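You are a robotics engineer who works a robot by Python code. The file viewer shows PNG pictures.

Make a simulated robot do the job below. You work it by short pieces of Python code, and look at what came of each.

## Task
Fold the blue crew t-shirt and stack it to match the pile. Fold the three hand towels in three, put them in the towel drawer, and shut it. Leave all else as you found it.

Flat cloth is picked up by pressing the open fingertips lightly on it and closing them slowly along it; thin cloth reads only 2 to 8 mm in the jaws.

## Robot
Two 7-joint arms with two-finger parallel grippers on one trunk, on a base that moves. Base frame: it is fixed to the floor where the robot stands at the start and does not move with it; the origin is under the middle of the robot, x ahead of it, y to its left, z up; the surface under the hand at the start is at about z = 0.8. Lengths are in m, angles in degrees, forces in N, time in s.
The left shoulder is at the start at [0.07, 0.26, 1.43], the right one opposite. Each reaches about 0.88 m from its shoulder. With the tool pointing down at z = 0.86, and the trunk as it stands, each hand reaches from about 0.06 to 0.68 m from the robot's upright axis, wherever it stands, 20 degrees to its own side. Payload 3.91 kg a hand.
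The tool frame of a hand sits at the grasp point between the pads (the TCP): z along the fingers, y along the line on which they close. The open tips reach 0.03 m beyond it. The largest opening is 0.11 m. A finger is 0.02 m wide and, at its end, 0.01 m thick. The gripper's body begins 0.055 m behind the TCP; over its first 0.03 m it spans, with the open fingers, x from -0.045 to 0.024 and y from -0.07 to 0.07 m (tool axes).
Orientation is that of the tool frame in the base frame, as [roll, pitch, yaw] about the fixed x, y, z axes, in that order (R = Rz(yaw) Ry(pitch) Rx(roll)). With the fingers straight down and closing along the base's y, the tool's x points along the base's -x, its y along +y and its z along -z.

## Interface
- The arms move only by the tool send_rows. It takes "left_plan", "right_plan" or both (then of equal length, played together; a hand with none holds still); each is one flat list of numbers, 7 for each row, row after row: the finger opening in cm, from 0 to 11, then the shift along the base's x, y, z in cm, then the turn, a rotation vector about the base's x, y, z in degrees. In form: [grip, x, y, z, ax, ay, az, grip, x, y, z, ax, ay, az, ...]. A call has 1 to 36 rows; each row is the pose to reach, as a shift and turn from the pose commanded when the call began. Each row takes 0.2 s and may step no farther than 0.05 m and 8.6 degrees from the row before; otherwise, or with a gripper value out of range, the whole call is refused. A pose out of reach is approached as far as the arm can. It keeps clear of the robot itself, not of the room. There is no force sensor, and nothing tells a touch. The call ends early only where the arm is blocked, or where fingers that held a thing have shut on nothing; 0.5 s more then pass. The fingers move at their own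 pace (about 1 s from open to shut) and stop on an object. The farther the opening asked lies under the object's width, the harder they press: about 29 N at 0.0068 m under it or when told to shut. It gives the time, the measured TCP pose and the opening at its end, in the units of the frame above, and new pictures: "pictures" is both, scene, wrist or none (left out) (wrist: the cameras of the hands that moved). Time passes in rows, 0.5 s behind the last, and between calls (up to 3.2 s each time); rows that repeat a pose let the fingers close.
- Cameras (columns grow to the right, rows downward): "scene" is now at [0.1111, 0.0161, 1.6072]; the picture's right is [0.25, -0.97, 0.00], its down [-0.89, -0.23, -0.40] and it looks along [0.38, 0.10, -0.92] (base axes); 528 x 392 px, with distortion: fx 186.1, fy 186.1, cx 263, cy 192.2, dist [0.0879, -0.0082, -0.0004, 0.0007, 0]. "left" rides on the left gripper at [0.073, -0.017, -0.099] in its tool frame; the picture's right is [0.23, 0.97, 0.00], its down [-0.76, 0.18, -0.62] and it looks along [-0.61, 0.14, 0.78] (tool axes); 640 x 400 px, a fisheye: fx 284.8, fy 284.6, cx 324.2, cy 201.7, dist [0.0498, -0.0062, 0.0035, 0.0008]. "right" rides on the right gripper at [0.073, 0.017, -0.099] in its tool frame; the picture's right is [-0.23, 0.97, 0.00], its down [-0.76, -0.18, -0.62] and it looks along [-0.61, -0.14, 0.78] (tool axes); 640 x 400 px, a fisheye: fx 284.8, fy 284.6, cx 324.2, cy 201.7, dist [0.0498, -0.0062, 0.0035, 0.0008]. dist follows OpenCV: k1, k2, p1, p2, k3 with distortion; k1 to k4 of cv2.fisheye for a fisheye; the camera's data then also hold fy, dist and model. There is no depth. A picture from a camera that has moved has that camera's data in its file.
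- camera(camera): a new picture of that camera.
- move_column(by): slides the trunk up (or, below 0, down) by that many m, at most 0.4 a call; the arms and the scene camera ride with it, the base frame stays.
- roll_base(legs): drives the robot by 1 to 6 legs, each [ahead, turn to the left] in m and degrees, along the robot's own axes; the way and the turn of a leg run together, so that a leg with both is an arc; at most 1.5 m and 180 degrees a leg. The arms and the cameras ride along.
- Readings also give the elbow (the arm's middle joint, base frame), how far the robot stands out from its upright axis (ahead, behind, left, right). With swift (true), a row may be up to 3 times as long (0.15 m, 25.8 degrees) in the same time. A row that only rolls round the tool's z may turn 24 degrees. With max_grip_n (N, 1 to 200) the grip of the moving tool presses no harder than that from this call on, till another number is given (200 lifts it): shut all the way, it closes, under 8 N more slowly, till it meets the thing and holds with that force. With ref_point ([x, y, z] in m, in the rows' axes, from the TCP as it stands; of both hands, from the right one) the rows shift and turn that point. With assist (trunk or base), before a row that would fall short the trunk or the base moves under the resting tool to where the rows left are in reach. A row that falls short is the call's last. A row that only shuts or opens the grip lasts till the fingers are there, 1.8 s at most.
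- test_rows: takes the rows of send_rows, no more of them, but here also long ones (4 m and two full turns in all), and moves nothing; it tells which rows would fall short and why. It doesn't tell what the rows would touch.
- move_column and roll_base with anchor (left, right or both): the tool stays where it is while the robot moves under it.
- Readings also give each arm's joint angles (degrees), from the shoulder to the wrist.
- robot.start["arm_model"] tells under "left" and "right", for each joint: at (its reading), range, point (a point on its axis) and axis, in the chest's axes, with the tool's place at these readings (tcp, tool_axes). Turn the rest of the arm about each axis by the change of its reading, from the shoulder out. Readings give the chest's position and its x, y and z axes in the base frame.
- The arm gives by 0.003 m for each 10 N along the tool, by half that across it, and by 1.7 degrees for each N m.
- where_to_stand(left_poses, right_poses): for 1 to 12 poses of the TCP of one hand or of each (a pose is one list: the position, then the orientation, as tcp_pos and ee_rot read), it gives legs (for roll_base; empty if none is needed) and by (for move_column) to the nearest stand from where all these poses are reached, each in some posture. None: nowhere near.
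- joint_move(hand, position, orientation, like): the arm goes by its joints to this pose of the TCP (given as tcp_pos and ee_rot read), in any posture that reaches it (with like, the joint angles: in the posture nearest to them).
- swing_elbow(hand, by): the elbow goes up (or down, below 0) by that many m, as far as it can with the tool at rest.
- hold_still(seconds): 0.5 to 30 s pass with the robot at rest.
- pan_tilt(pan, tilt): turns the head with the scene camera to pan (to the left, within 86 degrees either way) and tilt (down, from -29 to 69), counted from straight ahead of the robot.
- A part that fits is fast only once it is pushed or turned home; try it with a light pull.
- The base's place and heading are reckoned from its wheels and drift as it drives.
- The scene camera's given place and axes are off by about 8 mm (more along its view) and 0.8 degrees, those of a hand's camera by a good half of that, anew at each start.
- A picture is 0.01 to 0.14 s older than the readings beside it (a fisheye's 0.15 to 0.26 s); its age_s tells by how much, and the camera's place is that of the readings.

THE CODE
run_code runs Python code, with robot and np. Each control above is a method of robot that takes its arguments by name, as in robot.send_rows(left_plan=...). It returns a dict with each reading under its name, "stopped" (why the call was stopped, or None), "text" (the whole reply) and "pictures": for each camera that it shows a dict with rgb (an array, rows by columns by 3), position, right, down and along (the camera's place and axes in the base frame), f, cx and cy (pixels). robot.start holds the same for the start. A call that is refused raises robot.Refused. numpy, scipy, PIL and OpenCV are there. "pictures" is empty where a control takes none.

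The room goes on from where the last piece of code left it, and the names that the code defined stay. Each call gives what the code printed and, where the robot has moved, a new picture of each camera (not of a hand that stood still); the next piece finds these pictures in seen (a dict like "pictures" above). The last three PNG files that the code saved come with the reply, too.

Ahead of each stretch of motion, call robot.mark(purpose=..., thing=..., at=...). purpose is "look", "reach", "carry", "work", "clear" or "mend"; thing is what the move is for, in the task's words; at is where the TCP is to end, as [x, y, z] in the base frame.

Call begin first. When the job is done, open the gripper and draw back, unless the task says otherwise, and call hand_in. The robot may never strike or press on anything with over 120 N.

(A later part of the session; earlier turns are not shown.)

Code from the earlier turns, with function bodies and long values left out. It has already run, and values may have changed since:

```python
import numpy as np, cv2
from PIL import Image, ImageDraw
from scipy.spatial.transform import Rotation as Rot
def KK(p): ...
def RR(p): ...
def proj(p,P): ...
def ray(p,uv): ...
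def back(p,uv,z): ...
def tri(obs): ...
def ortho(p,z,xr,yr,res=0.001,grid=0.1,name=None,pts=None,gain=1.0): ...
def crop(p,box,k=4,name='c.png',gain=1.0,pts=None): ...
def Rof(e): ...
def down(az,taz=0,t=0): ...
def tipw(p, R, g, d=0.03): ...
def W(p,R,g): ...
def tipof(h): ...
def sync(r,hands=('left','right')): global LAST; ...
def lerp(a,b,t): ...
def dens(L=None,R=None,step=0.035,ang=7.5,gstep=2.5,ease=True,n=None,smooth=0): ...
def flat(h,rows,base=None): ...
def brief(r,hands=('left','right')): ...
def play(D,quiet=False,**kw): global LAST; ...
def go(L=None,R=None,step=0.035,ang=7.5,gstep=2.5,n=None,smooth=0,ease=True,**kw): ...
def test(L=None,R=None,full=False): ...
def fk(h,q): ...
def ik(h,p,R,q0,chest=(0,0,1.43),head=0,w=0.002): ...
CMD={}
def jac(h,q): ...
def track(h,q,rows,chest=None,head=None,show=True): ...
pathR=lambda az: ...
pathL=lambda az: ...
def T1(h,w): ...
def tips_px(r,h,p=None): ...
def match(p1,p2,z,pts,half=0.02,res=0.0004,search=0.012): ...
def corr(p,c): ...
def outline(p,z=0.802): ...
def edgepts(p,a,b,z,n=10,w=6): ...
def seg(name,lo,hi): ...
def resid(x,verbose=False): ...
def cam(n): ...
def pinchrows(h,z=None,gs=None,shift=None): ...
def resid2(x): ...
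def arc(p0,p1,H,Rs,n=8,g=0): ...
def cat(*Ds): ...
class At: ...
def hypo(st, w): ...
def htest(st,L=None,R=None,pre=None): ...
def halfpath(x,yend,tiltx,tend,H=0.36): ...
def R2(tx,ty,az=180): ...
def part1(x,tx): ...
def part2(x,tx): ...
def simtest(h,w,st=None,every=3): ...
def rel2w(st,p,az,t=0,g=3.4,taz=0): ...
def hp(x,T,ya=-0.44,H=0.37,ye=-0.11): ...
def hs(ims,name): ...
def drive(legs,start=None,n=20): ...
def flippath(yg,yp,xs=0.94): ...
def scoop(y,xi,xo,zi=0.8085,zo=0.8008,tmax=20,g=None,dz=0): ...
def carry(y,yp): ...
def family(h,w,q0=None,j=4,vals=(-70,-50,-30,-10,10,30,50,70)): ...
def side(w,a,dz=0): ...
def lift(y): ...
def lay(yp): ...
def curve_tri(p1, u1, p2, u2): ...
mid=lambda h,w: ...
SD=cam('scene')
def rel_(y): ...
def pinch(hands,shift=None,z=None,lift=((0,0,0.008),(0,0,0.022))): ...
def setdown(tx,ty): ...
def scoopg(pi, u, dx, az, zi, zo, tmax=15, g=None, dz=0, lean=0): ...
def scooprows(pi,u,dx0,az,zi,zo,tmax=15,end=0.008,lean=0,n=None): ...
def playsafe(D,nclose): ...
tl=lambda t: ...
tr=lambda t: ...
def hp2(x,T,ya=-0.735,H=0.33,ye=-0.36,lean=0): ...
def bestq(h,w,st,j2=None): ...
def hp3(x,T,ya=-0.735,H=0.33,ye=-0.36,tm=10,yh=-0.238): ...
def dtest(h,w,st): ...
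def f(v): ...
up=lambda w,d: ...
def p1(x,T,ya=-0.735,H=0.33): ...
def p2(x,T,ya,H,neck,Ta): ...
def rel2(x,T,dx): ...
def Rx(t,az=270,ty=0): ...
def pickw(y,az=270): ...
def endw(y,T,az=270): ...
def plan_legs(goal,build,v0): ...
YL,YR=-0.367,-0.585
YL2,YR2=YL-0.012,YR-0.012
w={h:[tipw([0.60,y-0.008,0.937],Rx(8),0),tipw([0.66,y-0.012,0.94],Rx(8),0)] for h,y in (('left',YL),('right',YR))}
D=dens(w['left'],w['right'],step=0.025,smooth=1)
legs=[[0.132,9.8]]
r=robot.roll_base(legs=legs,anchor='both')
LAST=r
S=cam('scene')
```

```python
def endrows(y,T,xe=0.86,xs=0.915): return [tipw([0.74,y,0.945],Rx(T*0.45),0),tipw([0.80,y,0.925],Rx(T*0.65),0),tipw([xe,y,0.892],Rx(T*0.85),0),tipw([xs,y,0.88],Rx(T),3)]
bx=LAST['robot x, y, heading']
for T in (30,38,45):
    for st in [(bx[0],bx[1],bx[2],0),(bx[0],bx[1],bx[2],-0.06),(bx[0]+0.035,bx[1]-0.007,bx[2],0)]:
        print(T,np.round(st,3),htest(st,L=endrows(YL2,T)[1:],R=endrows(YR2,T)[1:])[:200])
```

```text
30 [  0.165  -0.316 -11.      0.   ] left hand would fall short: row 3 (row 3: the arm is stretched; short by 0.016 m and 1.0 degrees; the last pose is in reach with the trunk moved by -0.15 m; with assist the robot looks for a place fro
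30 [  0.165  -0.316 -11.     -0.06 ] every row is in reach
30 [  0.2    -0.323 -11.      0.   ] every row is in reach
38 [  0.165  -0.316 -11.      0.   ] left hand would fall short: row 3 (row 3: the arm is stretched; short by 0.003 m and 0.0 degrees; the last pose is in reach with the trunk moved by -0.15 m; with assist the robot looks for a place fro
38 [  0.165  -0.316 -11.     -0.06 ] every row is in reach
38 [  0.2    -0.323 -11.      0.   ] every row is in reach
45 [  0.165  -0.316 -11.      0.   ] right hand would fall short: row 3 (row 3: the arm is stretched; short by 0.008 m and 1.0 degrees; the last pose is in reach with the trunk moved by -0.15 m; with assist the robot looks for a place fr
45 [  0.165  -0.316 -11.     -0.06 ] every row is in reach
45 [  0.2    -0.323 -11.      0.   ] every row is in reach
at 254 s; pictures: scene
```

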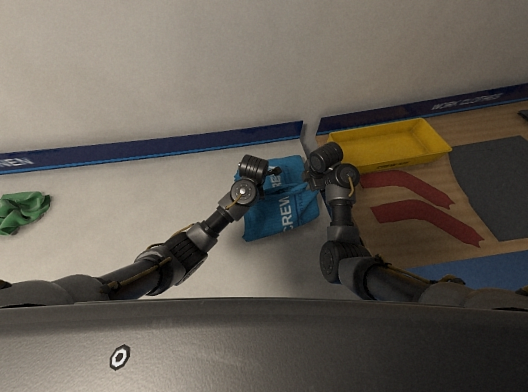

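```python
drive([[0.04,0.6]])
r=robot.roll_base(legs=[[0.04,0.6]]); sync(r)
w={h:[tipw([0.75,y,0.94],Rx(10),0),tipw([0.80,y,0.925],Rx(12),0),tipw([0.845,y,0.897],Rx(16),0)] for h,y in (('left',YL2),('right',YR2))}
D=dens(w['left'],w['right'],step=0.022,smooth=1.5)
t=robot.test_rows(left_plan=flat('left',D['left']),right_plan=flat('right',D['right']))['text']; print(t)
if 'every row' in t: play(D)
S=cam('scene'); hs([ortho(S,0.865,(0.4,1.0),(-0.75,-0.2),0.001,grid=0.05,gain=1.5),crop(S,(210,130,360,260),5,None,1.6)],'a.png')
```

```text
end [  0.205  -0.324 -10.4  ] mast max x 0.175 nearest leg 0.322
every row is in reach
left tcp [0.8366, -0.3793, 0.9255] err_mm [-0.1 -0.3 -0.3] rot [-164.1, 0.0, -89.9] aerr 0.1 open 0.0078 j [34.0, -11.7, -26.2, 53.9, 18.7, -76.2, 110.5] elb [0.528, -0.211, 1.14]
right tcp [0.8375, -0.5972, 0.9255] err_mm [ 0.8 -0.2 -0.3] rot [-164.1, -0.2, -89.8] aerr 0.3 open 0.0091 j [38.1, -2.1, -12.5, 50.5, -17.7, -71.5, -71.1] elb [0.481, -0.62, 1.151]
t 258.7 stopped None base [0.2041, -0.3239, -10.3] chest z 1.4296
at 259 s; pictures: scene, right, left, a.png
```

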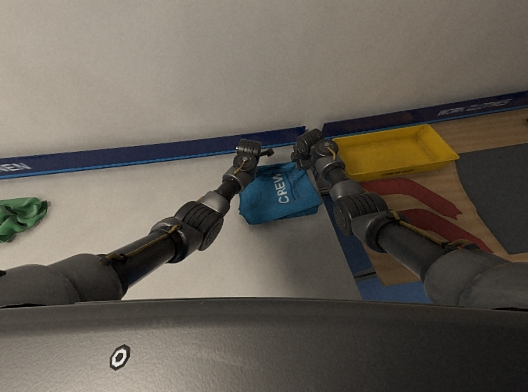

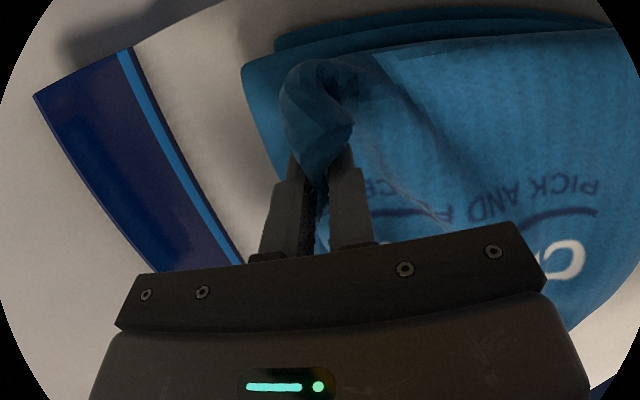

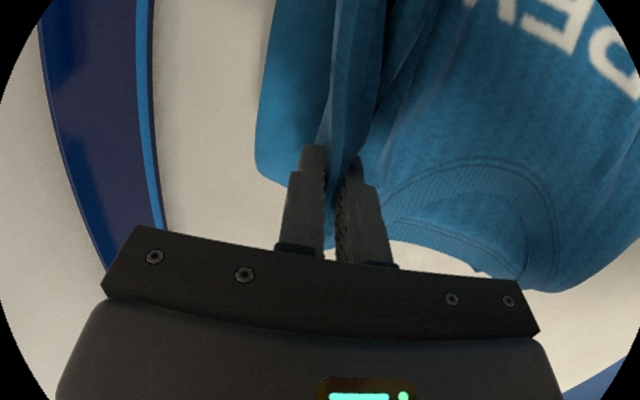

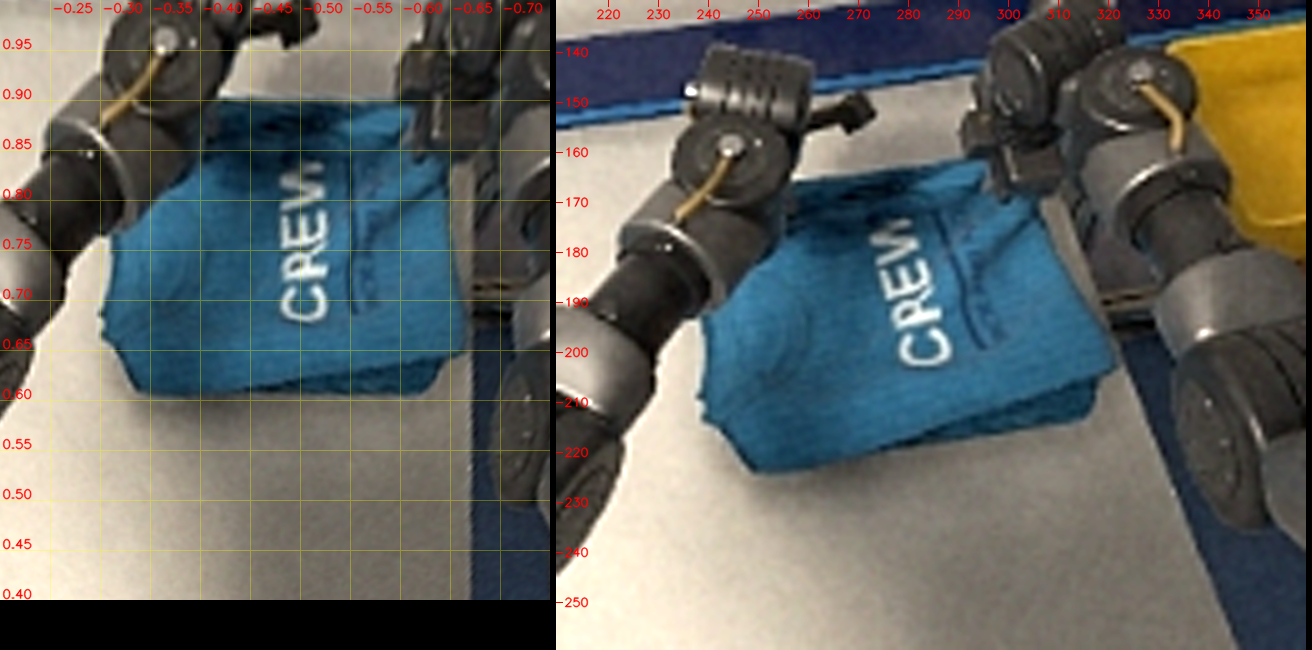

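```python
def fin(y,xe,T0,T1_): return [tipw([xe,y,0.880],Rx(T0),0),tipw([xe+0.008,y,0.884],Rx(T0),2.6),tipw([xe+0.03,y,0.886],Rx((T0+T1_)/2),2.6),tipw([xe+0.062,y,0.880],Rx(T1_),2.6),tipw([xe+0.06,y,0.92],Rx(T1_+5),3)]
bx=LAST['robot x, y, heading']
for dz in (0,-0.06,-0.12,-0.18):
    for T0,T1_ in ((0,5),(5,12),(12,22),(18,30)):
        print(dz,T0,T1_,htest((bx[0],bx[1],bx[2],dz),L=fin(YL2,0.866,T0,T1_),R=fin(YR2,0.85,T0,T1_))[:110])
pr=cam('right'); pl=cam('left'); crop(pr,(220,0,640,280),3,'a.png',1.8);
```

```text
0 0 5 left hand would fall short: row 1, 2, 3, 4, 5 (row 1: the arm is stretched; short by 0.008 m and 3.0 degrees; 
0 5 12 left hand would fall short: row 2, 3, 4 (row 2: the arm is stretched; short by 0.008 m and 0.0 degrees; anothe
0 12 22 left hand would fall short: row 4 (row 4: the arm is stretched; short by 0.011 m and 2.0 degrees; another post
0 18 30 every row is in reach
-0.06 0 5 left hand would fall short: row 3, 4 (row 3: the arm is stretched; short by 0.006 m and 1.0 degrees; another p
-0.06 5 12 left hand would fall short: row 4 (row 4: the arm is stretched; short by 0.005 m and 0.0 degrees; another post
-0.06 12 22 every row is in reach
-0.06 18 30 every row is in reach
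-0.12 0 5 left hand would fall short: row 4 (row 4: the arm is stretched; short by 0.005 m and 0.0 degrees; another post
-0.12 5 12 every row is in reach
-0.12 12 22 every row is in reach
-0.12 18 30 every row is in reach
-0.18 0 5 every row is in reach
-0.18 5 12 every row is in reach
-0.18 12 22 every row is in reach
-0.18 18 30 every row is in reach
at 259 s; pictures: scene, a.png
```

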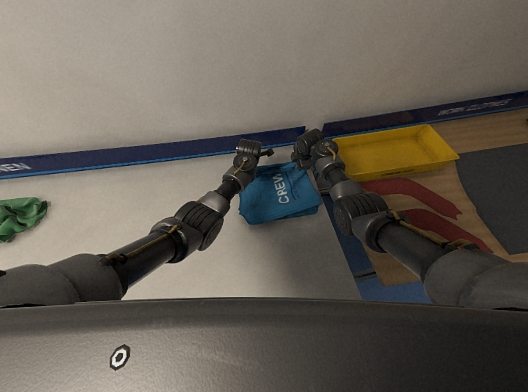

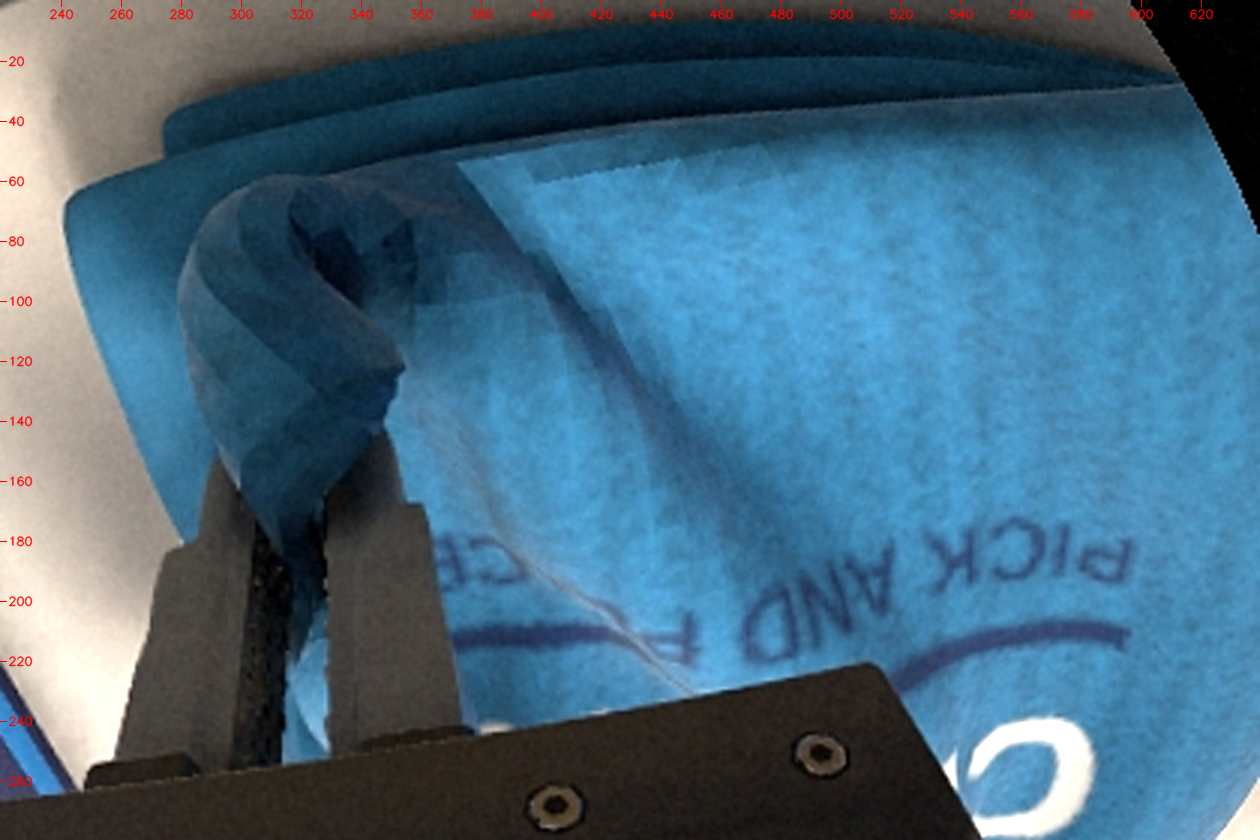

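```python
r=robot.move_column(by=-0.12,anchor='both'); print(r.get('cut short')); LAST=r; brief(r); sync(r)
wl=fin(YL2,0.866,5,12); wr=fin(YR2-0.003,0.85,5,12)
D1=dens(wl[:1],wr[:1],step=0.012,ang=4)
robot.mark(purpose='carry',thing='folded blue crew t-shirt (set it on the pile)',at=[float(v) for v in wl[0][0]])
t=robot.test_rows(left_plan=flat('left',D1['left']+wl[1:]),right_plan=flat('right',D1['right']+wr[1:]))['text']; print(t)
if 'every row' in t: play(D1)
S=cam('scene'); hs([ortho(S,0.87,(0.4,1.0),(-0.75,-0.2),0.001,grid=0.05,gain=1.5),crop(S,(200,100,380,260),4,None,1.6)],'a.png')
```

```text
None
left tcp [0.8376, -0.3793, 0.9261] err_mm [ 0.9 -0.3  0.3] rot [-164.1, 0.1, -89.8] aerr 0.2 open 0.0078 j [37.9, -7.9, -31.8, 72.6, 21.0, -97.7, 111.7] elb [0.553, -0.194, 1.034]
right tcp [0.8374, -0.5971, 0.9256] err_mm [ 0.7 -0.1 -0.2] rot [-164.2, -0.2, -89.8] aerr 0.3 open 0.0091 j [38.7, -5.8, -3.2, 70.0, -22.7, -93.5, -72.4] elb [0.487, -0.601, 1.038]
t 261.6 stopped None base [0.2041, -0.3239, -10.3] chest z 1.3119
every row is in reach
left tcp [0.8624, -0.3793, 0.9103] err_mm [-1.  -0.3  0.4] rot [-174.8, -0.1, -90.2] aerr 0.3 open 0.008 j [45.2, -13.4, -19.1, 53.5, 17.1, -95.9, 106.3] elb [0.577, -0.228, 1.075]
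right tcp [0.8469, -0.5998, 0.9107] err_mm [-0.5  0.2  0.8] rot [-174.7, 0.4, -90.1] aerr 0.5 open 0.009 j [46.9, -6.3, -2.5, 52.6, -20.9, -94.8, -73.5] elb [0.523, -0.605, 1.078]
t 262.8 stopped None base [0.2041, -0.3239, -10.3] chest z 1.312
at 263 s; pictures: scene, right, left, a.png
```

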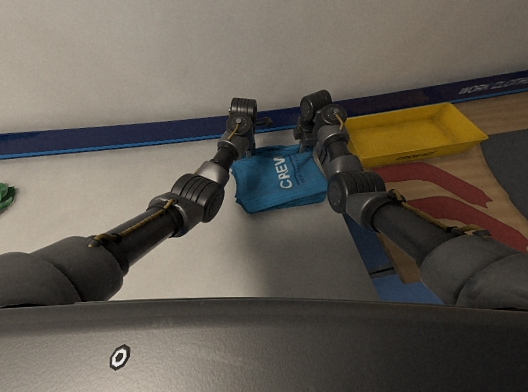

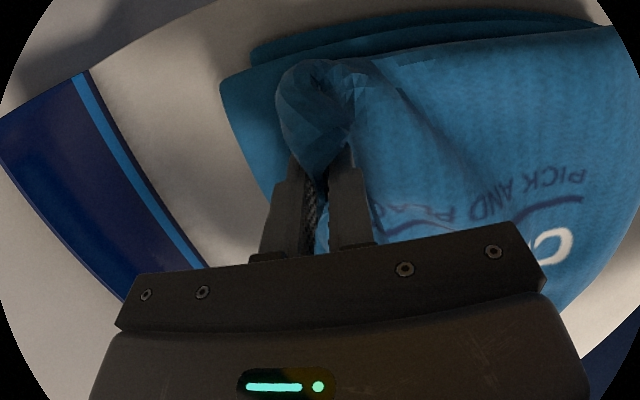

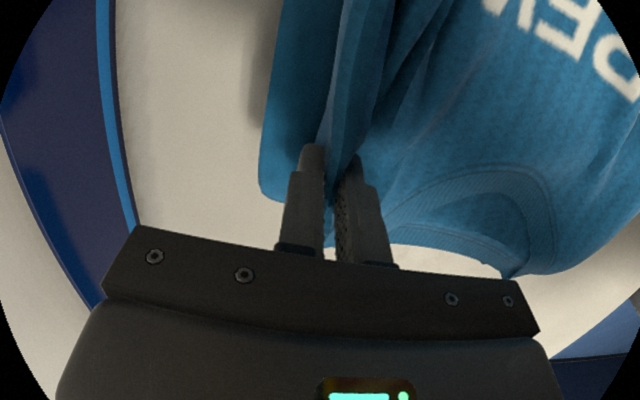

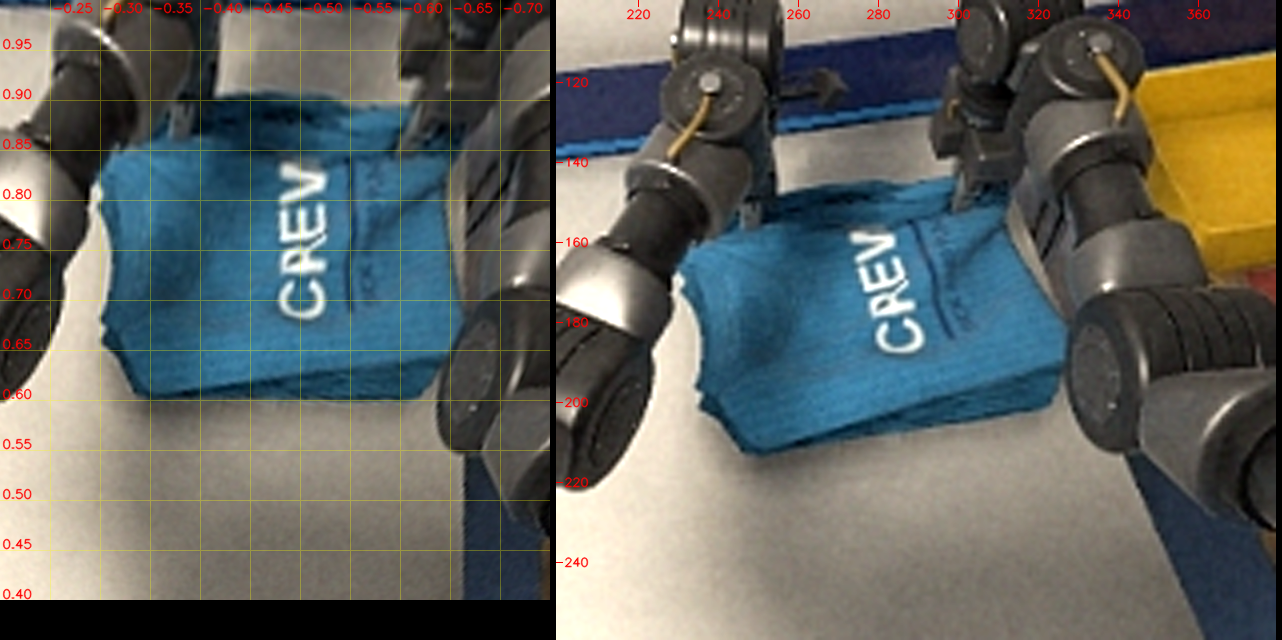

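```python
pl=cam('left'); pr=cam('right')
crop(pl,(240,60,640,320),3,'a.png',1.6); crop(S,(225,150,335,225),10,'b.png',1.8)
print('pile far edge',back(pl,(260,150),0.852),back(pl,(259,185),0.852),back(pr,(220,90),0.852),back(pr,(262,190),0.852))
```

```text
pile far edge [ 0.909  -0.3604  0.852 ] [ 0.9069 -0.3325  0.852 ] [ 0.9081 -0.6436  0.852 ] [ 0.9084 -0.565   0.852 ]
at 263 s; pictures: a.png, b.png
```

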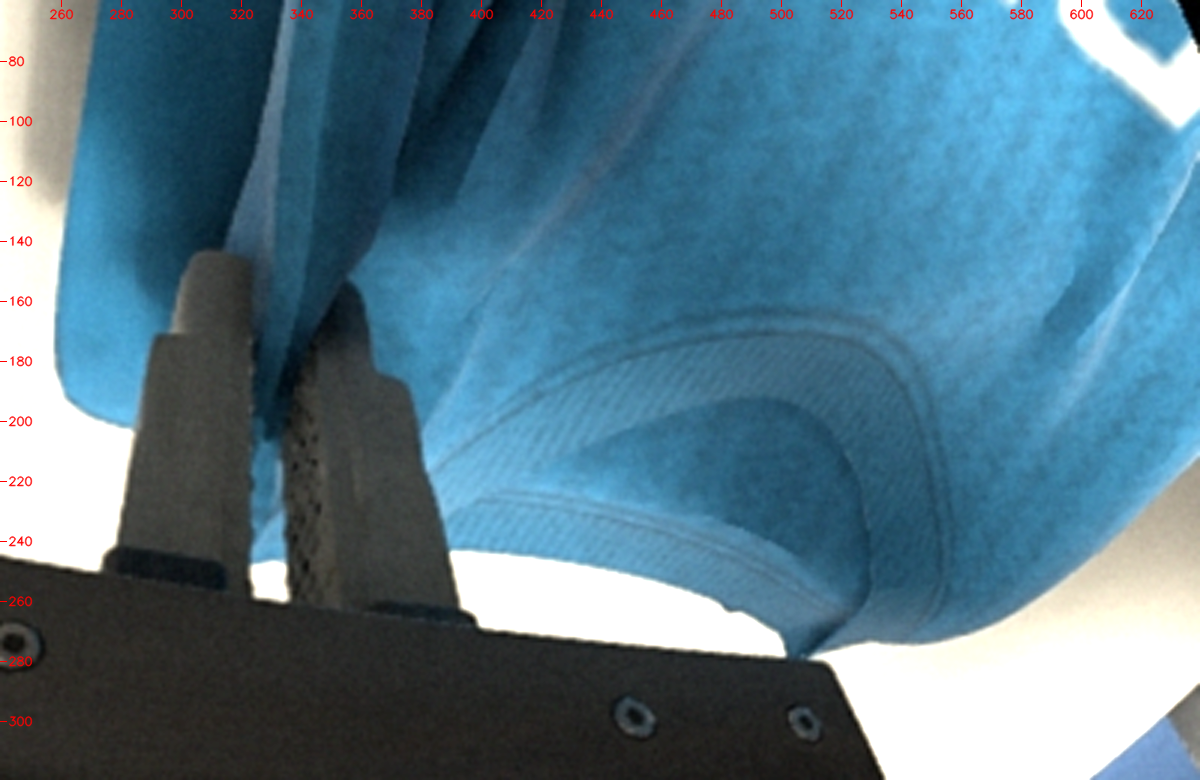

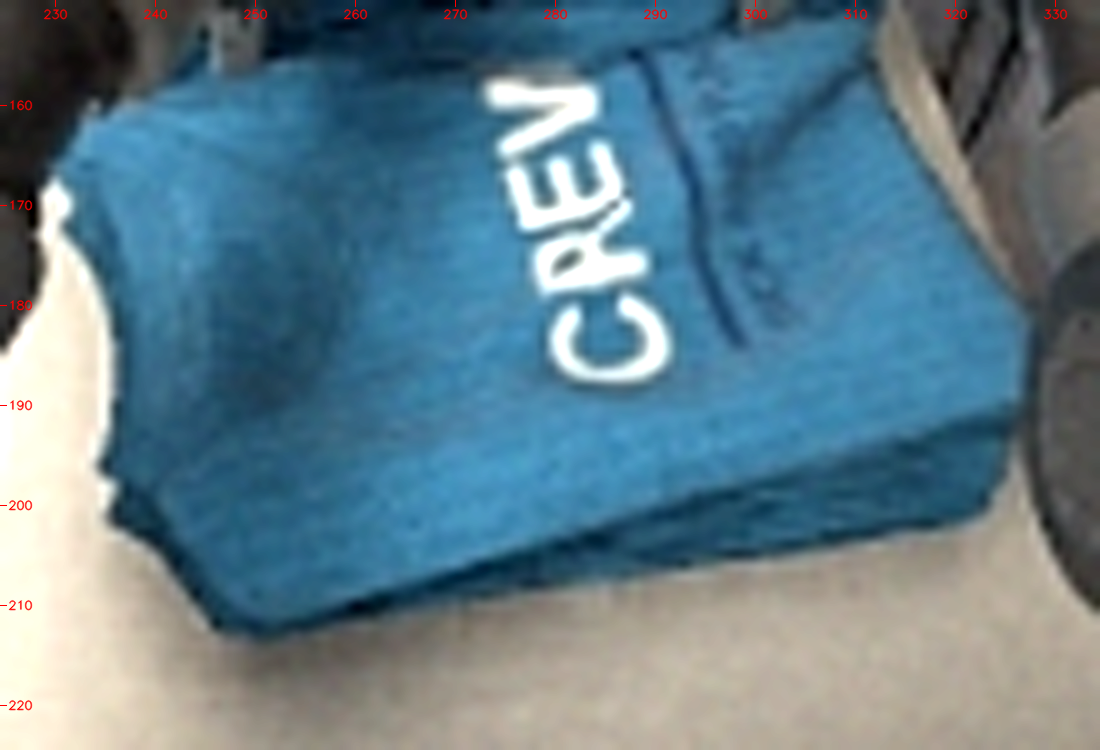

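```python
def fin2(y,xe): return [tipw([xe+0.008,y,0.882],Rx(4),2.4),tipw([xe+0.03,y,0.884],Rx(6),2.6),tipw([xe+0.06,y,0.879],Rx(12),2.6),tipw([xe+0.058,y,0.93],Rx(16),3)]
wl=fin2(YL2,0.866); wr=fin2(YR2-0.006,0.855)
D=dens(wl,wr,step=0.016,ang=5,gstep=0.9)
t=robot.test_rows(left_plan=flat('left',D['left']),right_plan=flat('right',D['right']))['text']; print(t,len(D['left']))
robot.mark(purpose='clear',thing='folded blue crew t-shirt (let go, lay the edge flat)',at=[float(v) for v in wl[-1][0]])
if 'every row' in t: play(D)
S=cam('scene'); hs([ortho(S,0.87,(0.4,1.0),(-0.75,-0.2),0.001,grid=0.05,gain=1.5),crop(S,(200,100,380,260),4,None,1.6)],'a.png')
```

```text
every row is in reach 10
left tcp [0.9157, -0.3784, 0.9573] err_mm [-0.   0.6 -1.5] rot [-163.9, -0.2, -90.1] aerr 0.2 open 0.0294 j [50.0, -12.3, -21.2, 52.4, 19.1, -89.5, 105.2] elb [0.598, -0.226, 1.098]
right tcp [0.9047, -0.6034, 0.9579] err_mm [-0.  -0.4 -0.9] rot [-163.9, 0.2, -90.1] aerr 0.2 open 0.0282 j [53.0, -5.4, -4.8, 48.3, -20.0, -85.2, -72.9] elb [0.546, -0.613, 1.11]
t 265.7 stopped None base [0.2041, -0.3239, -10.3] chest z 1.312
at 266 s; pictures: scene, right, left, a.png
```

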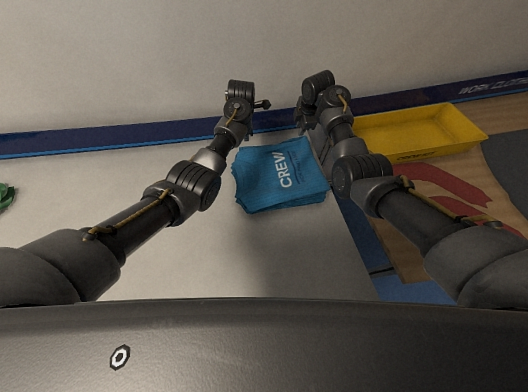

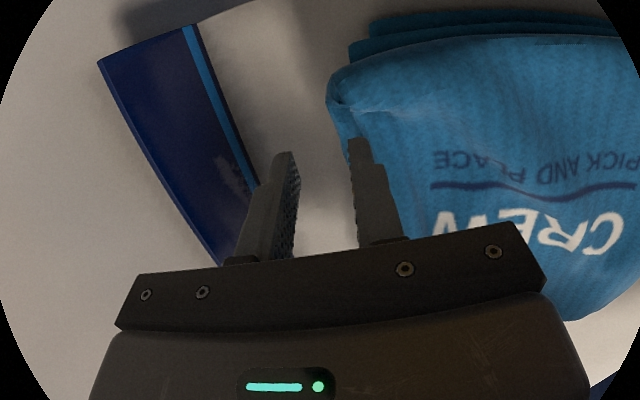

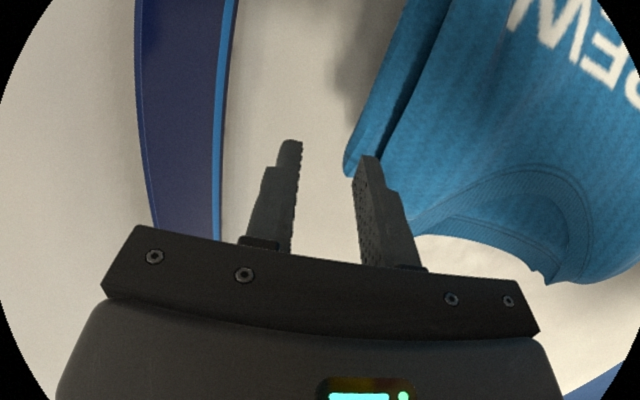

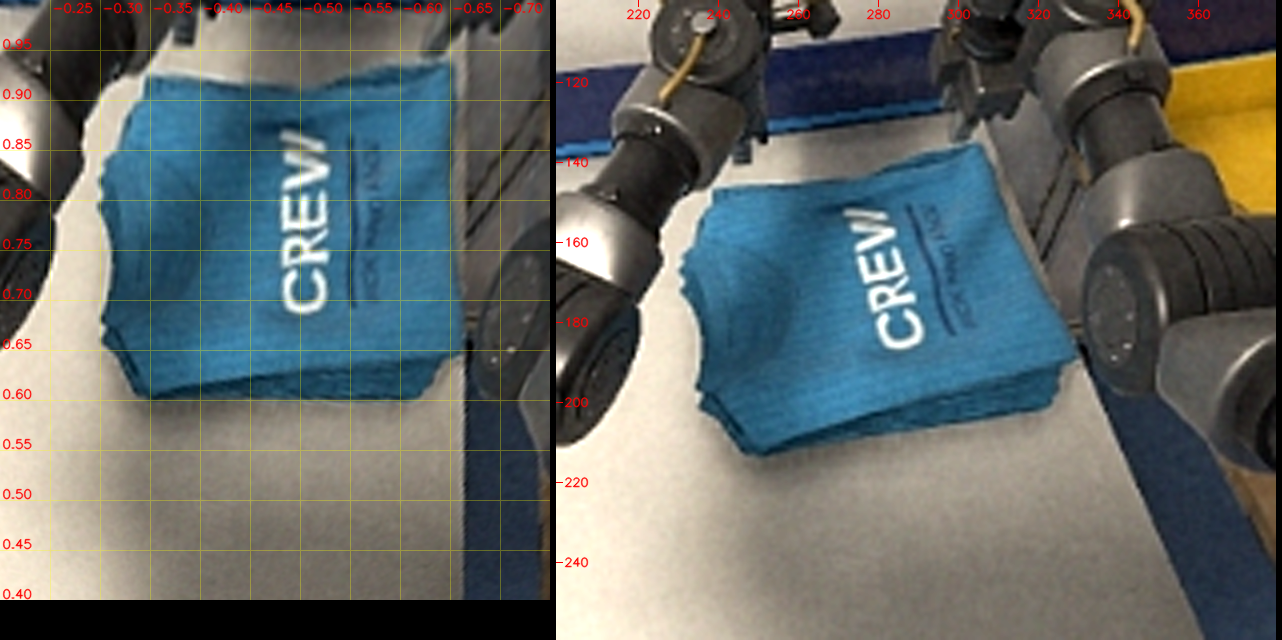

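```python
pl=cam('left'); pr=cam('right')
crop(pl,(320,0,640,300),3,'a.png',1.6); crop(pr,(300,0,640,330),3,'b.png',1.8); crop(S,(222,125,338,222),10,'c.png',1.7);
```

```text
at 266 s; pictures: a.png, b.png, c.png
```

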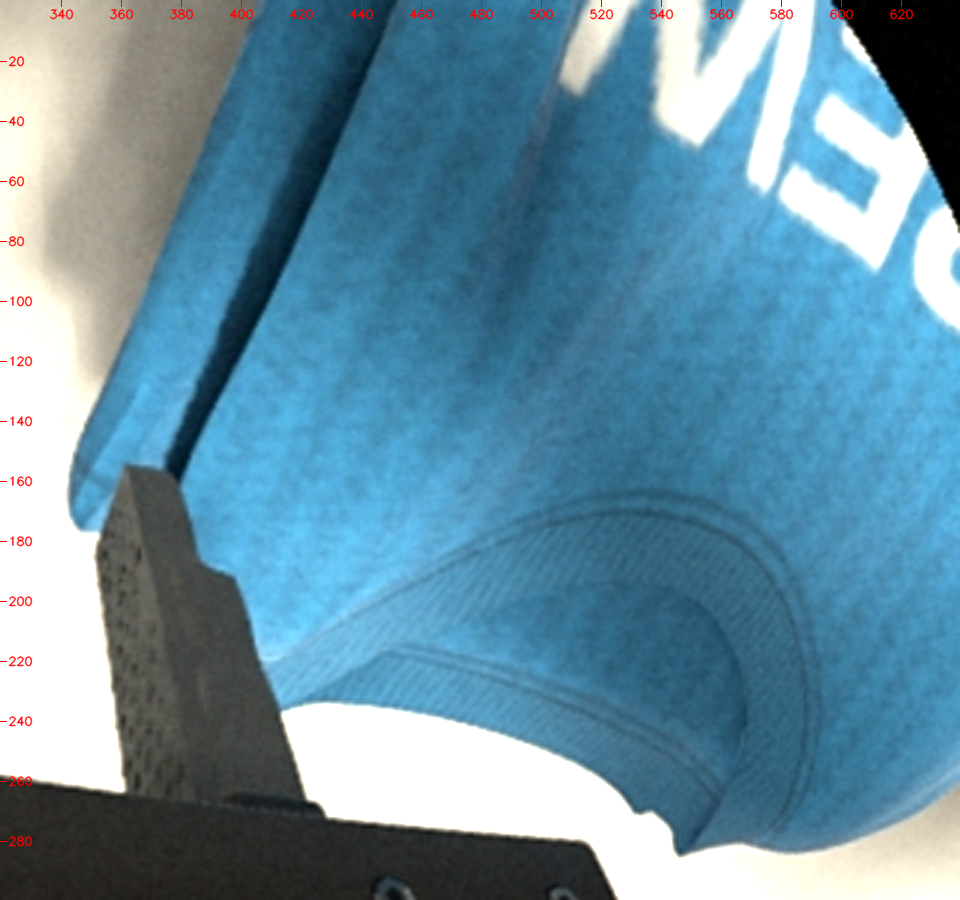

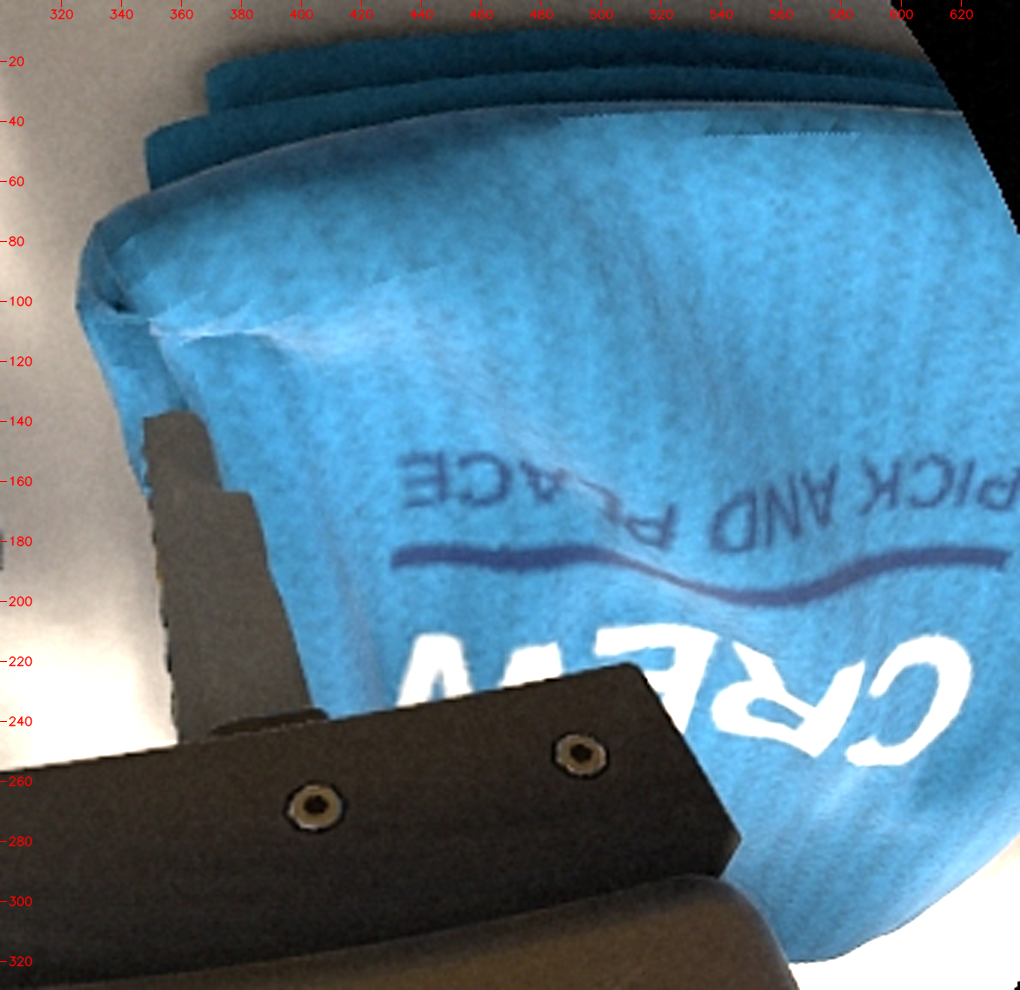

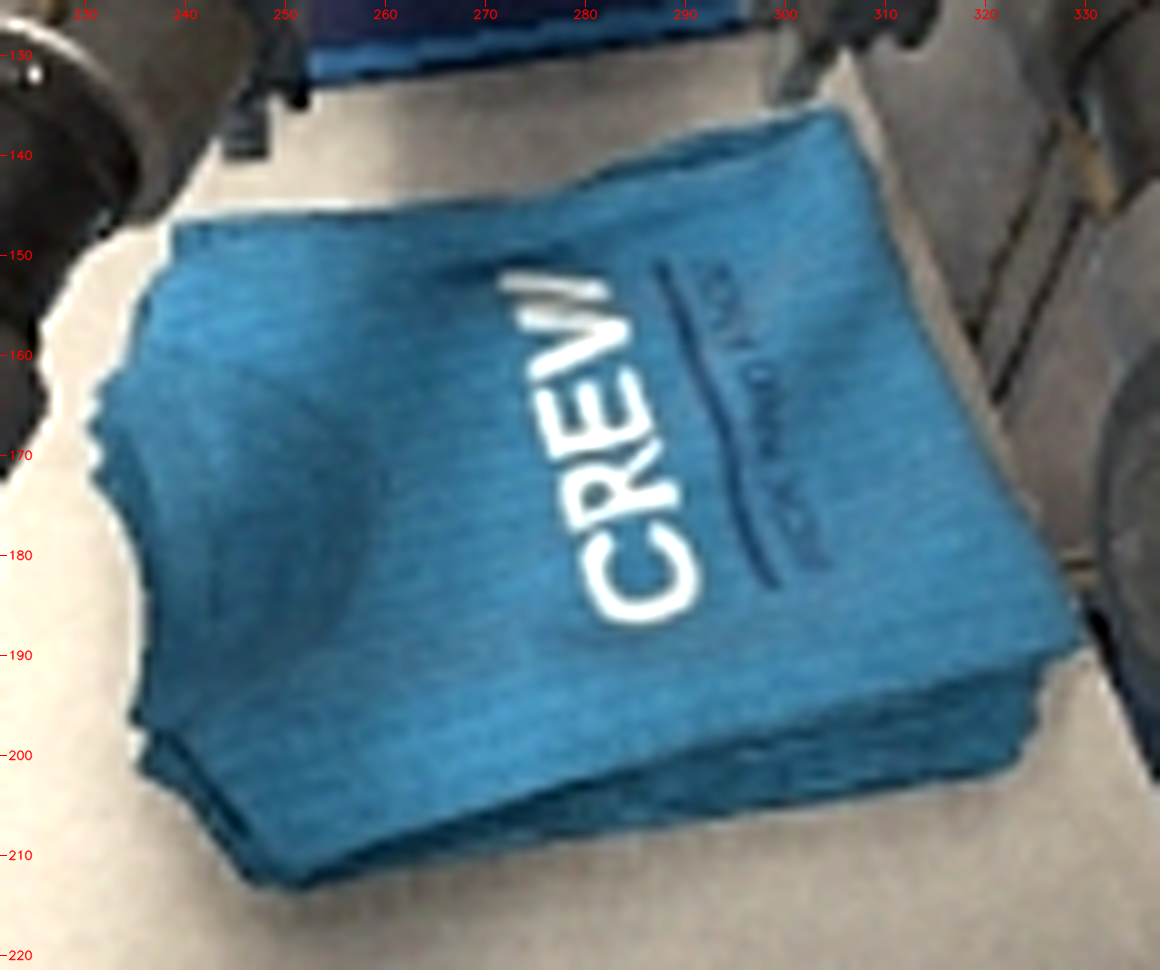

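```python
print('strip edge',back(pl,(344,165),0.852),back(pl,(402,5),0.852),back(pl,(344,165),0.862))
print('far edge of top',[back(pl,(378,158),z).round(3) for z in (0.865,0.875,0.885)],[back(pl,(450,3),z).round(3) for z in (0.865,0.875,0.885)])
curve_tri(S,[(239.5,147.3),(250,146),(262,145)],pl,[(350,215),(378,158),(415,80),(450,3)])
print('far fold corner',tri([(S,(304.5,136)),(pr,(331,95))]))
print('near neck',tri([(S,(234.5,196)),(pl,(546,284))]))
print('W',tri([(S,(271.5,152.5)),(pl,(510,30))]))
print('line far end',tri([(S,(287.5,151)),(pr,(431,186))]),'line near end',tri([(S,(298.7,183)),(pr,(634,187))]))
print('near shoulder',[back(S,(250,211.5),z).round(3) for z in (0.84,0.855,0.87)],'near fold',[back(S,(329.5,188.5),z).round(3) for z in (0.86,0.875,0.89)])
print('pile bottom near',back(S,(322,201.5),0.805),back(S,(248,213),0.805))
```

```text
strip edge [ 0.9215 -0.338   0.852 ] [ 0.9166 -0.4684  0.852 ] [ 0.9208 -0.3435  0.862 ]
far edge of top [array([ 0.898, -0.361,  0.865]), array([ 0.898, -0.365,  0.875]), array([ 0.899, -0.37 ,  0.885])] [array([ 0.889, -0.479,  0.865]), array([ 0.89 , -0.477,  0.875]), array([ 0.891, -0.476,  0.885])]
(239.5, 147.3) [364. 187.] [ 0.9011 -0.3485  0.8908] 0.0
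(250, 146) [390. 133.] [ 0.8979 -0.393   0.8935] 0.2
(262, 145) [427.  54.] [ 0.894  -0.444   0.8937] 0.0
far fold corner (array([ 0.9083, -0.6307,  0.8999]), [[-0.5, -0.6], [4.1, -4.6]])
near neck (array([ 0.6872, -0.3005,  0.8615]), [[0.1, 0.1], [-0.4, 0.3]])
W (array([ 0.8536, -0.4764,  0.8848]), [[-0.2, 0.1], [0.7, -1.3]])
line far end (array([ 0.8567, -0.5468,  0.8779]), [[-0.2, -0.2], [1.4, -1.4]]) line near end (array([ 0.6898, -0.5488,  0.8792]), [[-0.3, -0.1], [1.1, -1.1]])
near shoulder [array([ 0.623, -0.349,  0.84 ]), array([ 0.616, -0.348,  0.855]), array([ 0.609, -0.348,  0.87 ])] near fold [array([ 0.654, -0.665,  0.86 ]), array([ 0.646, -0.657,  0.875]), array([ 0.639, -0.65 ,  0.89 ])]
pile bottom near [ 0.6298 -0.6421  0.805 ] [ 0.6338 -0.34    0.805 ]
at 266 s; pictures: none, as the robot has not moved
```

```python
print(SD['position'],SD['along'])
Image.fromarray(cv2.resize(np.clip(SD['rgb']*1.3,0,255).astype(np.uint8),None,fx=2,fy=2,interpolation=cv2.INTER_CUBIC)).save('a.png')
crop(SD,(60,130,260,290),6,'b.png',1.6);
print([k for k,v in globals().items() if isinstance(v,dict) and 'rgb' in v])
```

```text
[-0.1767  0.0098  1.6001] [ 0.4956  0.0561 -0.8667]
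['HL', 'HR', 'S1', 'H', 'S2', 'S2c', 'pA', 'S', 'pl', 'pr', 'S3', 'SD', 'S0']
at 266 s; pictures: a.png, b.png
```

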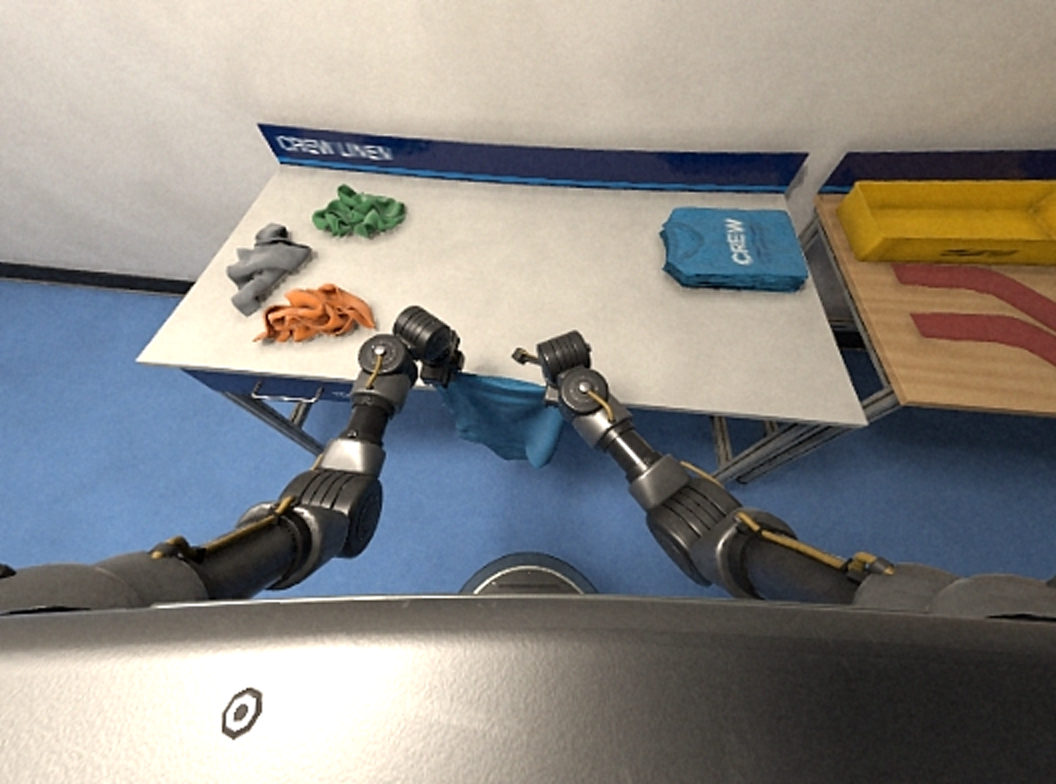

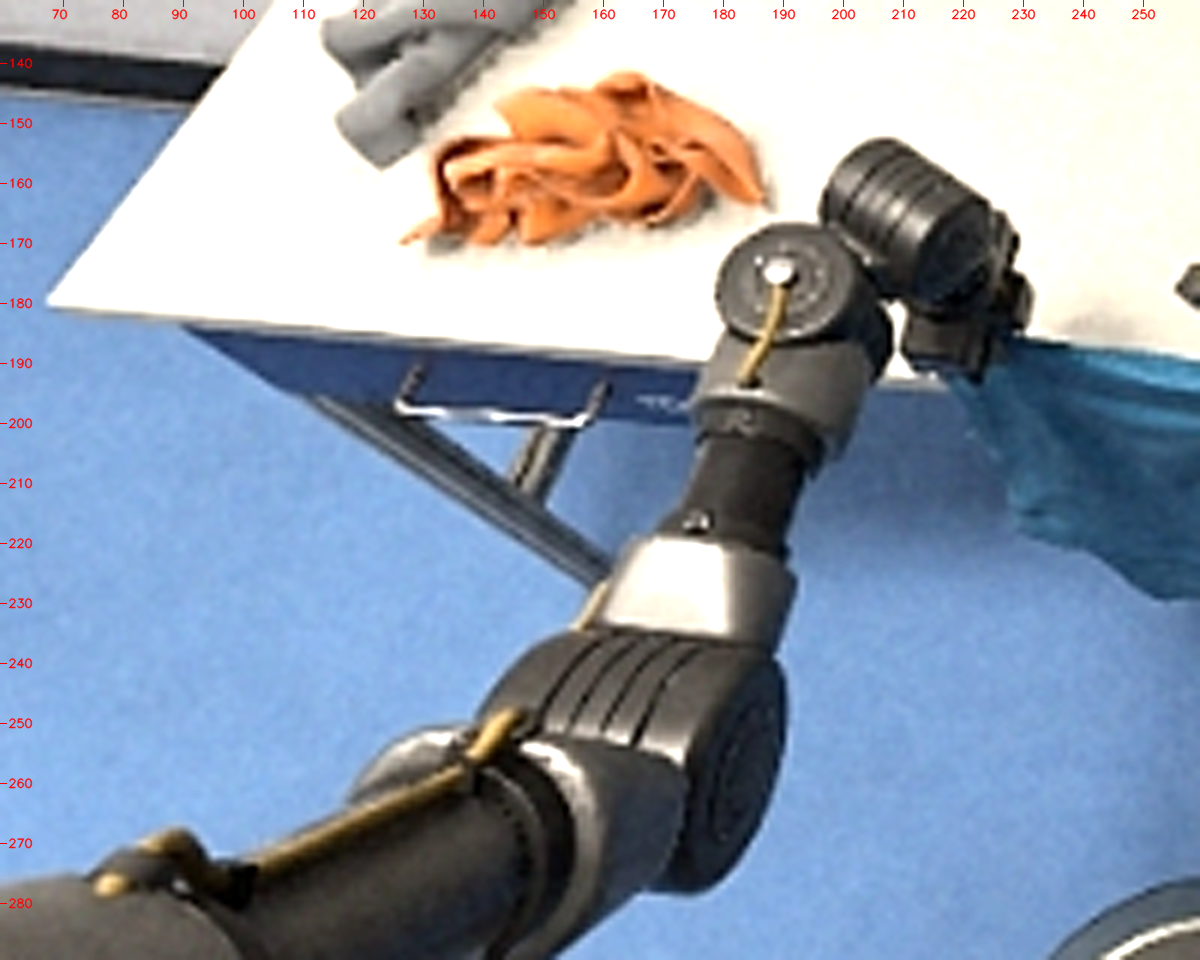

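```python
def movedcam(p,st):
    bx,by,bh=LAST['robot x, y, heading']; A=Rot.from_euler('z',st[2]-bh,degrees=True); q=dict(p)
    q['position']=A.apply(np.array(p['position'])-[bx,by,0])+[st[0],st[1],1.4295+st[3]-LAST['chest position'][2]]
    for k in ('right','down','along'): q[k]=A.apply(p[k])
    return q
print(S.keys())
Sv=movedcam(S,(0.0006,0.2131,1.9,0))
print(tri([(SD,(125.5,197.5)),(Sv,(132.5,278))]),tri([(SD,(157,200)),(Sv,(174,278.5))]))
def backx(p,uv,x):
    o=np.array(p['position']); d=back(p,uv,0)-o; return o+d*(x-o[0])/d[0]
print('table edge',back(SD,(68,180),0.8),back(SD,(170,189),0.8))
for x in (0.25,0.26,0.27): print(x,'top-left',backx(SD,(90,183.5),x),'bottom-left',backx(SD,(106,194.5),x),'bottom',backx(SD,(170,200),x),'stud',backx(SD,(130,190),x),backx(SD,(161,192.5),x))
```

```text
dict_keys(['position', 'right', 'down', 'along', 'f', 'cx', 'cy', 'fy', 'dist', 'model', 'age_s', 'rgb'])
(array([0.2086, 0.7522, 0.7403]), [[-0.0, 0.0], [0.0, -0.0]]) (array([0.2037, 0.5822, 0.758 ]), [[0.4, -0.1], [-0.5, 0.3]])
table edge [0.2459 0.9981 0.8   ] [0.2491 0.5182 0.8   ]
0.25 top-left [0.25   0.9184 0.7771] bottom-left [0.25   0.9252 0.6644] bottom [0.25   0.576  0.6695] stud [0.25   0.7457 0.7464] [0.25   0.5862 0.751 ]
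0.26 top-left [0.26   0.9397 0.7578] bottom-left [0.26   0.9467 0.6425] bottom [0.26   0.5893 0.6477] stud [0.26   0.7629 0.7264] [0.26   0.5997 0.7311]
0.27 top-left [0.27   0.961  0.7385] bottom-left [0.27   0.9681 0.6205] bottom [0.27   0.6026 0.6259] stud [0.27   0.7802 0.7064] [0.27   0.6132 0.7112]
at 266 s; pictures: none, as the robot has not moved
```

```python
ST=(0.03,0.25,40,0)
def hw(x,lean=28,g=3.4,back_=0.0,y=0.667,z=0.745,az=270):
    R=down(az,0,lean); return (np.array([x,y,z])-R.apply([0,0,0.012+back_]),R,g)
Lw=[hw(0.205,back_=0.15),hw(0.205),hw(0.05),hw(-0.14)]
Rw=[rel2w(ST,[0.42,-0.12,0.97],180,18,3.6)]
print(htest(ST,L=Lw,R=Rw))
legs=plan_legs(ST,lambda v:[[-0.19,45],[0.0,v[0]],[v[1],0],[0.12,v[2]]],[60,0.5,-55])
```

```text
left hand would fall short: row 1, 2, 3, 4 (row 1: the arm would meet the robot's body; short by 0.148 m and 17.0 degrees; another posture of the arm reaches the last pose; with assist the robot looks for a place from which the rows are in reach)
right hand would fall short: row 1, 2, 3, 4 (row 1: joint 5, 7 at its end (1 is at the shoulder); short by 0.036 m and 10.0 degrees; another posture of the arm reaches the last pose; with assist the robot looks for a place from which the rows are in reach)
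[[-0.19, 45.0], [0.0, 59.59], [0.508, 0.0], [0.12, -54.29]] [-0. -0.  0.]
end [ 0.03  0.25 40.  ] mast max x 0.161 nearest leg 0.327
at 266 s; pictures: scene
```

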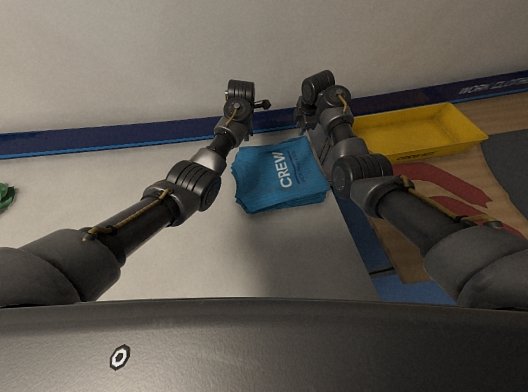

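```python
simtest('left',Lw,ST,every=2)
simtest('right',Rw,ST,every=2)
```

```text
left left hand would fall short: row 8, 9, 10, 11, 12, 13, 14, 15, 16, 17, 18, 19, 20, 21, 22, 23, 24 (row 8: the arm would meet the robot's body; short by 0.01 m and 1.0 degrees; another posture of the ar
   1   tcp_rel [ 0.68  0.09 -0.37] q [ 42.  -9. -23.  66.  19. -93. 102.] elb [ 0.34  0.19 -0.26]
   3   tcp_rel [ 0.61  0.12 -0.4 ] q [ 28.  -4. -21.  85.  16. -95.  94.] elb [ 0.27  0.22 -0.32]
   5   tcp_rel [ 0.55  0.15 -0.44] q [ 15.  -3. -14.  99.  11. -93.  82.] elb [ 0.2   0.23 -0.36]
   7   tcp_rel [ 0.49  0.19 -0.47] q [  2. -10.   1. 108.   4. -89.  63.] elb [ 0.12  0.2  -0.37]
   8 * tcp_rel [ 0.45  0.2  -0.49] q [ -2. -17.  12. 111.  -1. -87.  50.] elb [ 0.09  0.15 -0.36]
   9   tcp_rel [ 0.42  0.24 -0.5 ] q [ -3. -23.  24. 113.   4. -87.  27.] elb [ 0.08  0.12 -0.35]
   11   tcp_rel [ 0.36  0.31 -0.53] q [  3. -23.  35. 113.  60. -91. -47.] elb [ 0.11  0.13 -0.35]
   13   tcp_rel [ 0.36  0.35 -0.58] q [  43.  -23.  102.   99.   64.  -71. -104.] elb [ 0.31  0.14 -0.27]
   15   tcp_rel [ 0.39  0.21 -0.67] q [  55.  -21.  136.   80.   34.  -51. -104.] elb [ 0.35  0.14 -0.23]
   17   tcp_rel [ 0.35  0.26 -0.67] q [  49.  -18.  132.   82.   41.  -59. -110.] elb [ 0.33  0.17 -0.26]
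   19   tcp_rel [ 0.28  0.31 -0.67] q [  41.  -14.  123.   84.   54.  -69. -118.] elb [ 0.3   0.19 -0.29]
   21   tcp_rel [ 0.22  0.36 -0.67] q [  30.  -10.  113.   82.   66.  -79. -123.] elb [ 0.25  0.22 -0.33]
   23   tcp_rel [ 0.16  0.41 -0.67] q [  19.   -5.  106.   76.   72.  -89. -125.] elb [ 0.19  0.26 -0.36]
   24   tcp_rel [ 0.13  0.43 -0.67] q [  15.   -1.  105.   73.   72.  -92. -125.] elb [ 0.16  0.28 -0.37]
right right hand would fall short: row 8, 9, 10, 11, 12, 13 (row 8: the arm would meet the robot's body; short by 0.008 m and 3.0 degrees; another posture of the arm reaches the last pose; with assist the r
   1   tcp_rel [ 0.71 -0.15 -0.36] q [ 47.  -6.  -5.  59. -18. -90. -67.] elb [ 0.37 -0.22 -0.23]
   3   tcp_rel [ 0.66 -0.14 -0.37] q [ 37.  -7.  -7.  76. -12. -96. -56.] elb [ 0.32 -0.21 -0.28]
   5   tcp_rel [ 0.61 -0.14 -0.38] q [  29.   -6.  -12.   88.   -5. -100.  -44.] elb [ 0.28 -0.22 -0.32]
   7   tcp_rel [ 0.56 -0.13 -0.4 ] q [  22.   -3.  -18.   98.    1. -102.  -29.] elb [ 0.24 -0.23 -0.34]
   8 * tcp_rel [ 0.54 -0.13 -0.4 ] q [  19.   -1.  -22.  103.    4. -103.  -21.] elb [ 0.22 -0.24 -0.35]
   9   tcp_rel [ 0.51 -0.13 -0.41] q [  16.    2.  -26.  107.    7. -104.  -12.] elb [ 0.2  -0.26 -0.36]
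   11   tcp_rel [ 0.46 -0.12 -0.42] q [  12.    7.  -34.  114.   11. -104.    9.] elb [ 0.17 -0.29 -0.36]
   13   tcp_rel [ 0.41 -0.12 -0.43] q [   9.   13.  -43.  120.   13. -105.   33.] elb [ 0.15 -0.33 -0.37]
at 266 s; pictures: scene
```

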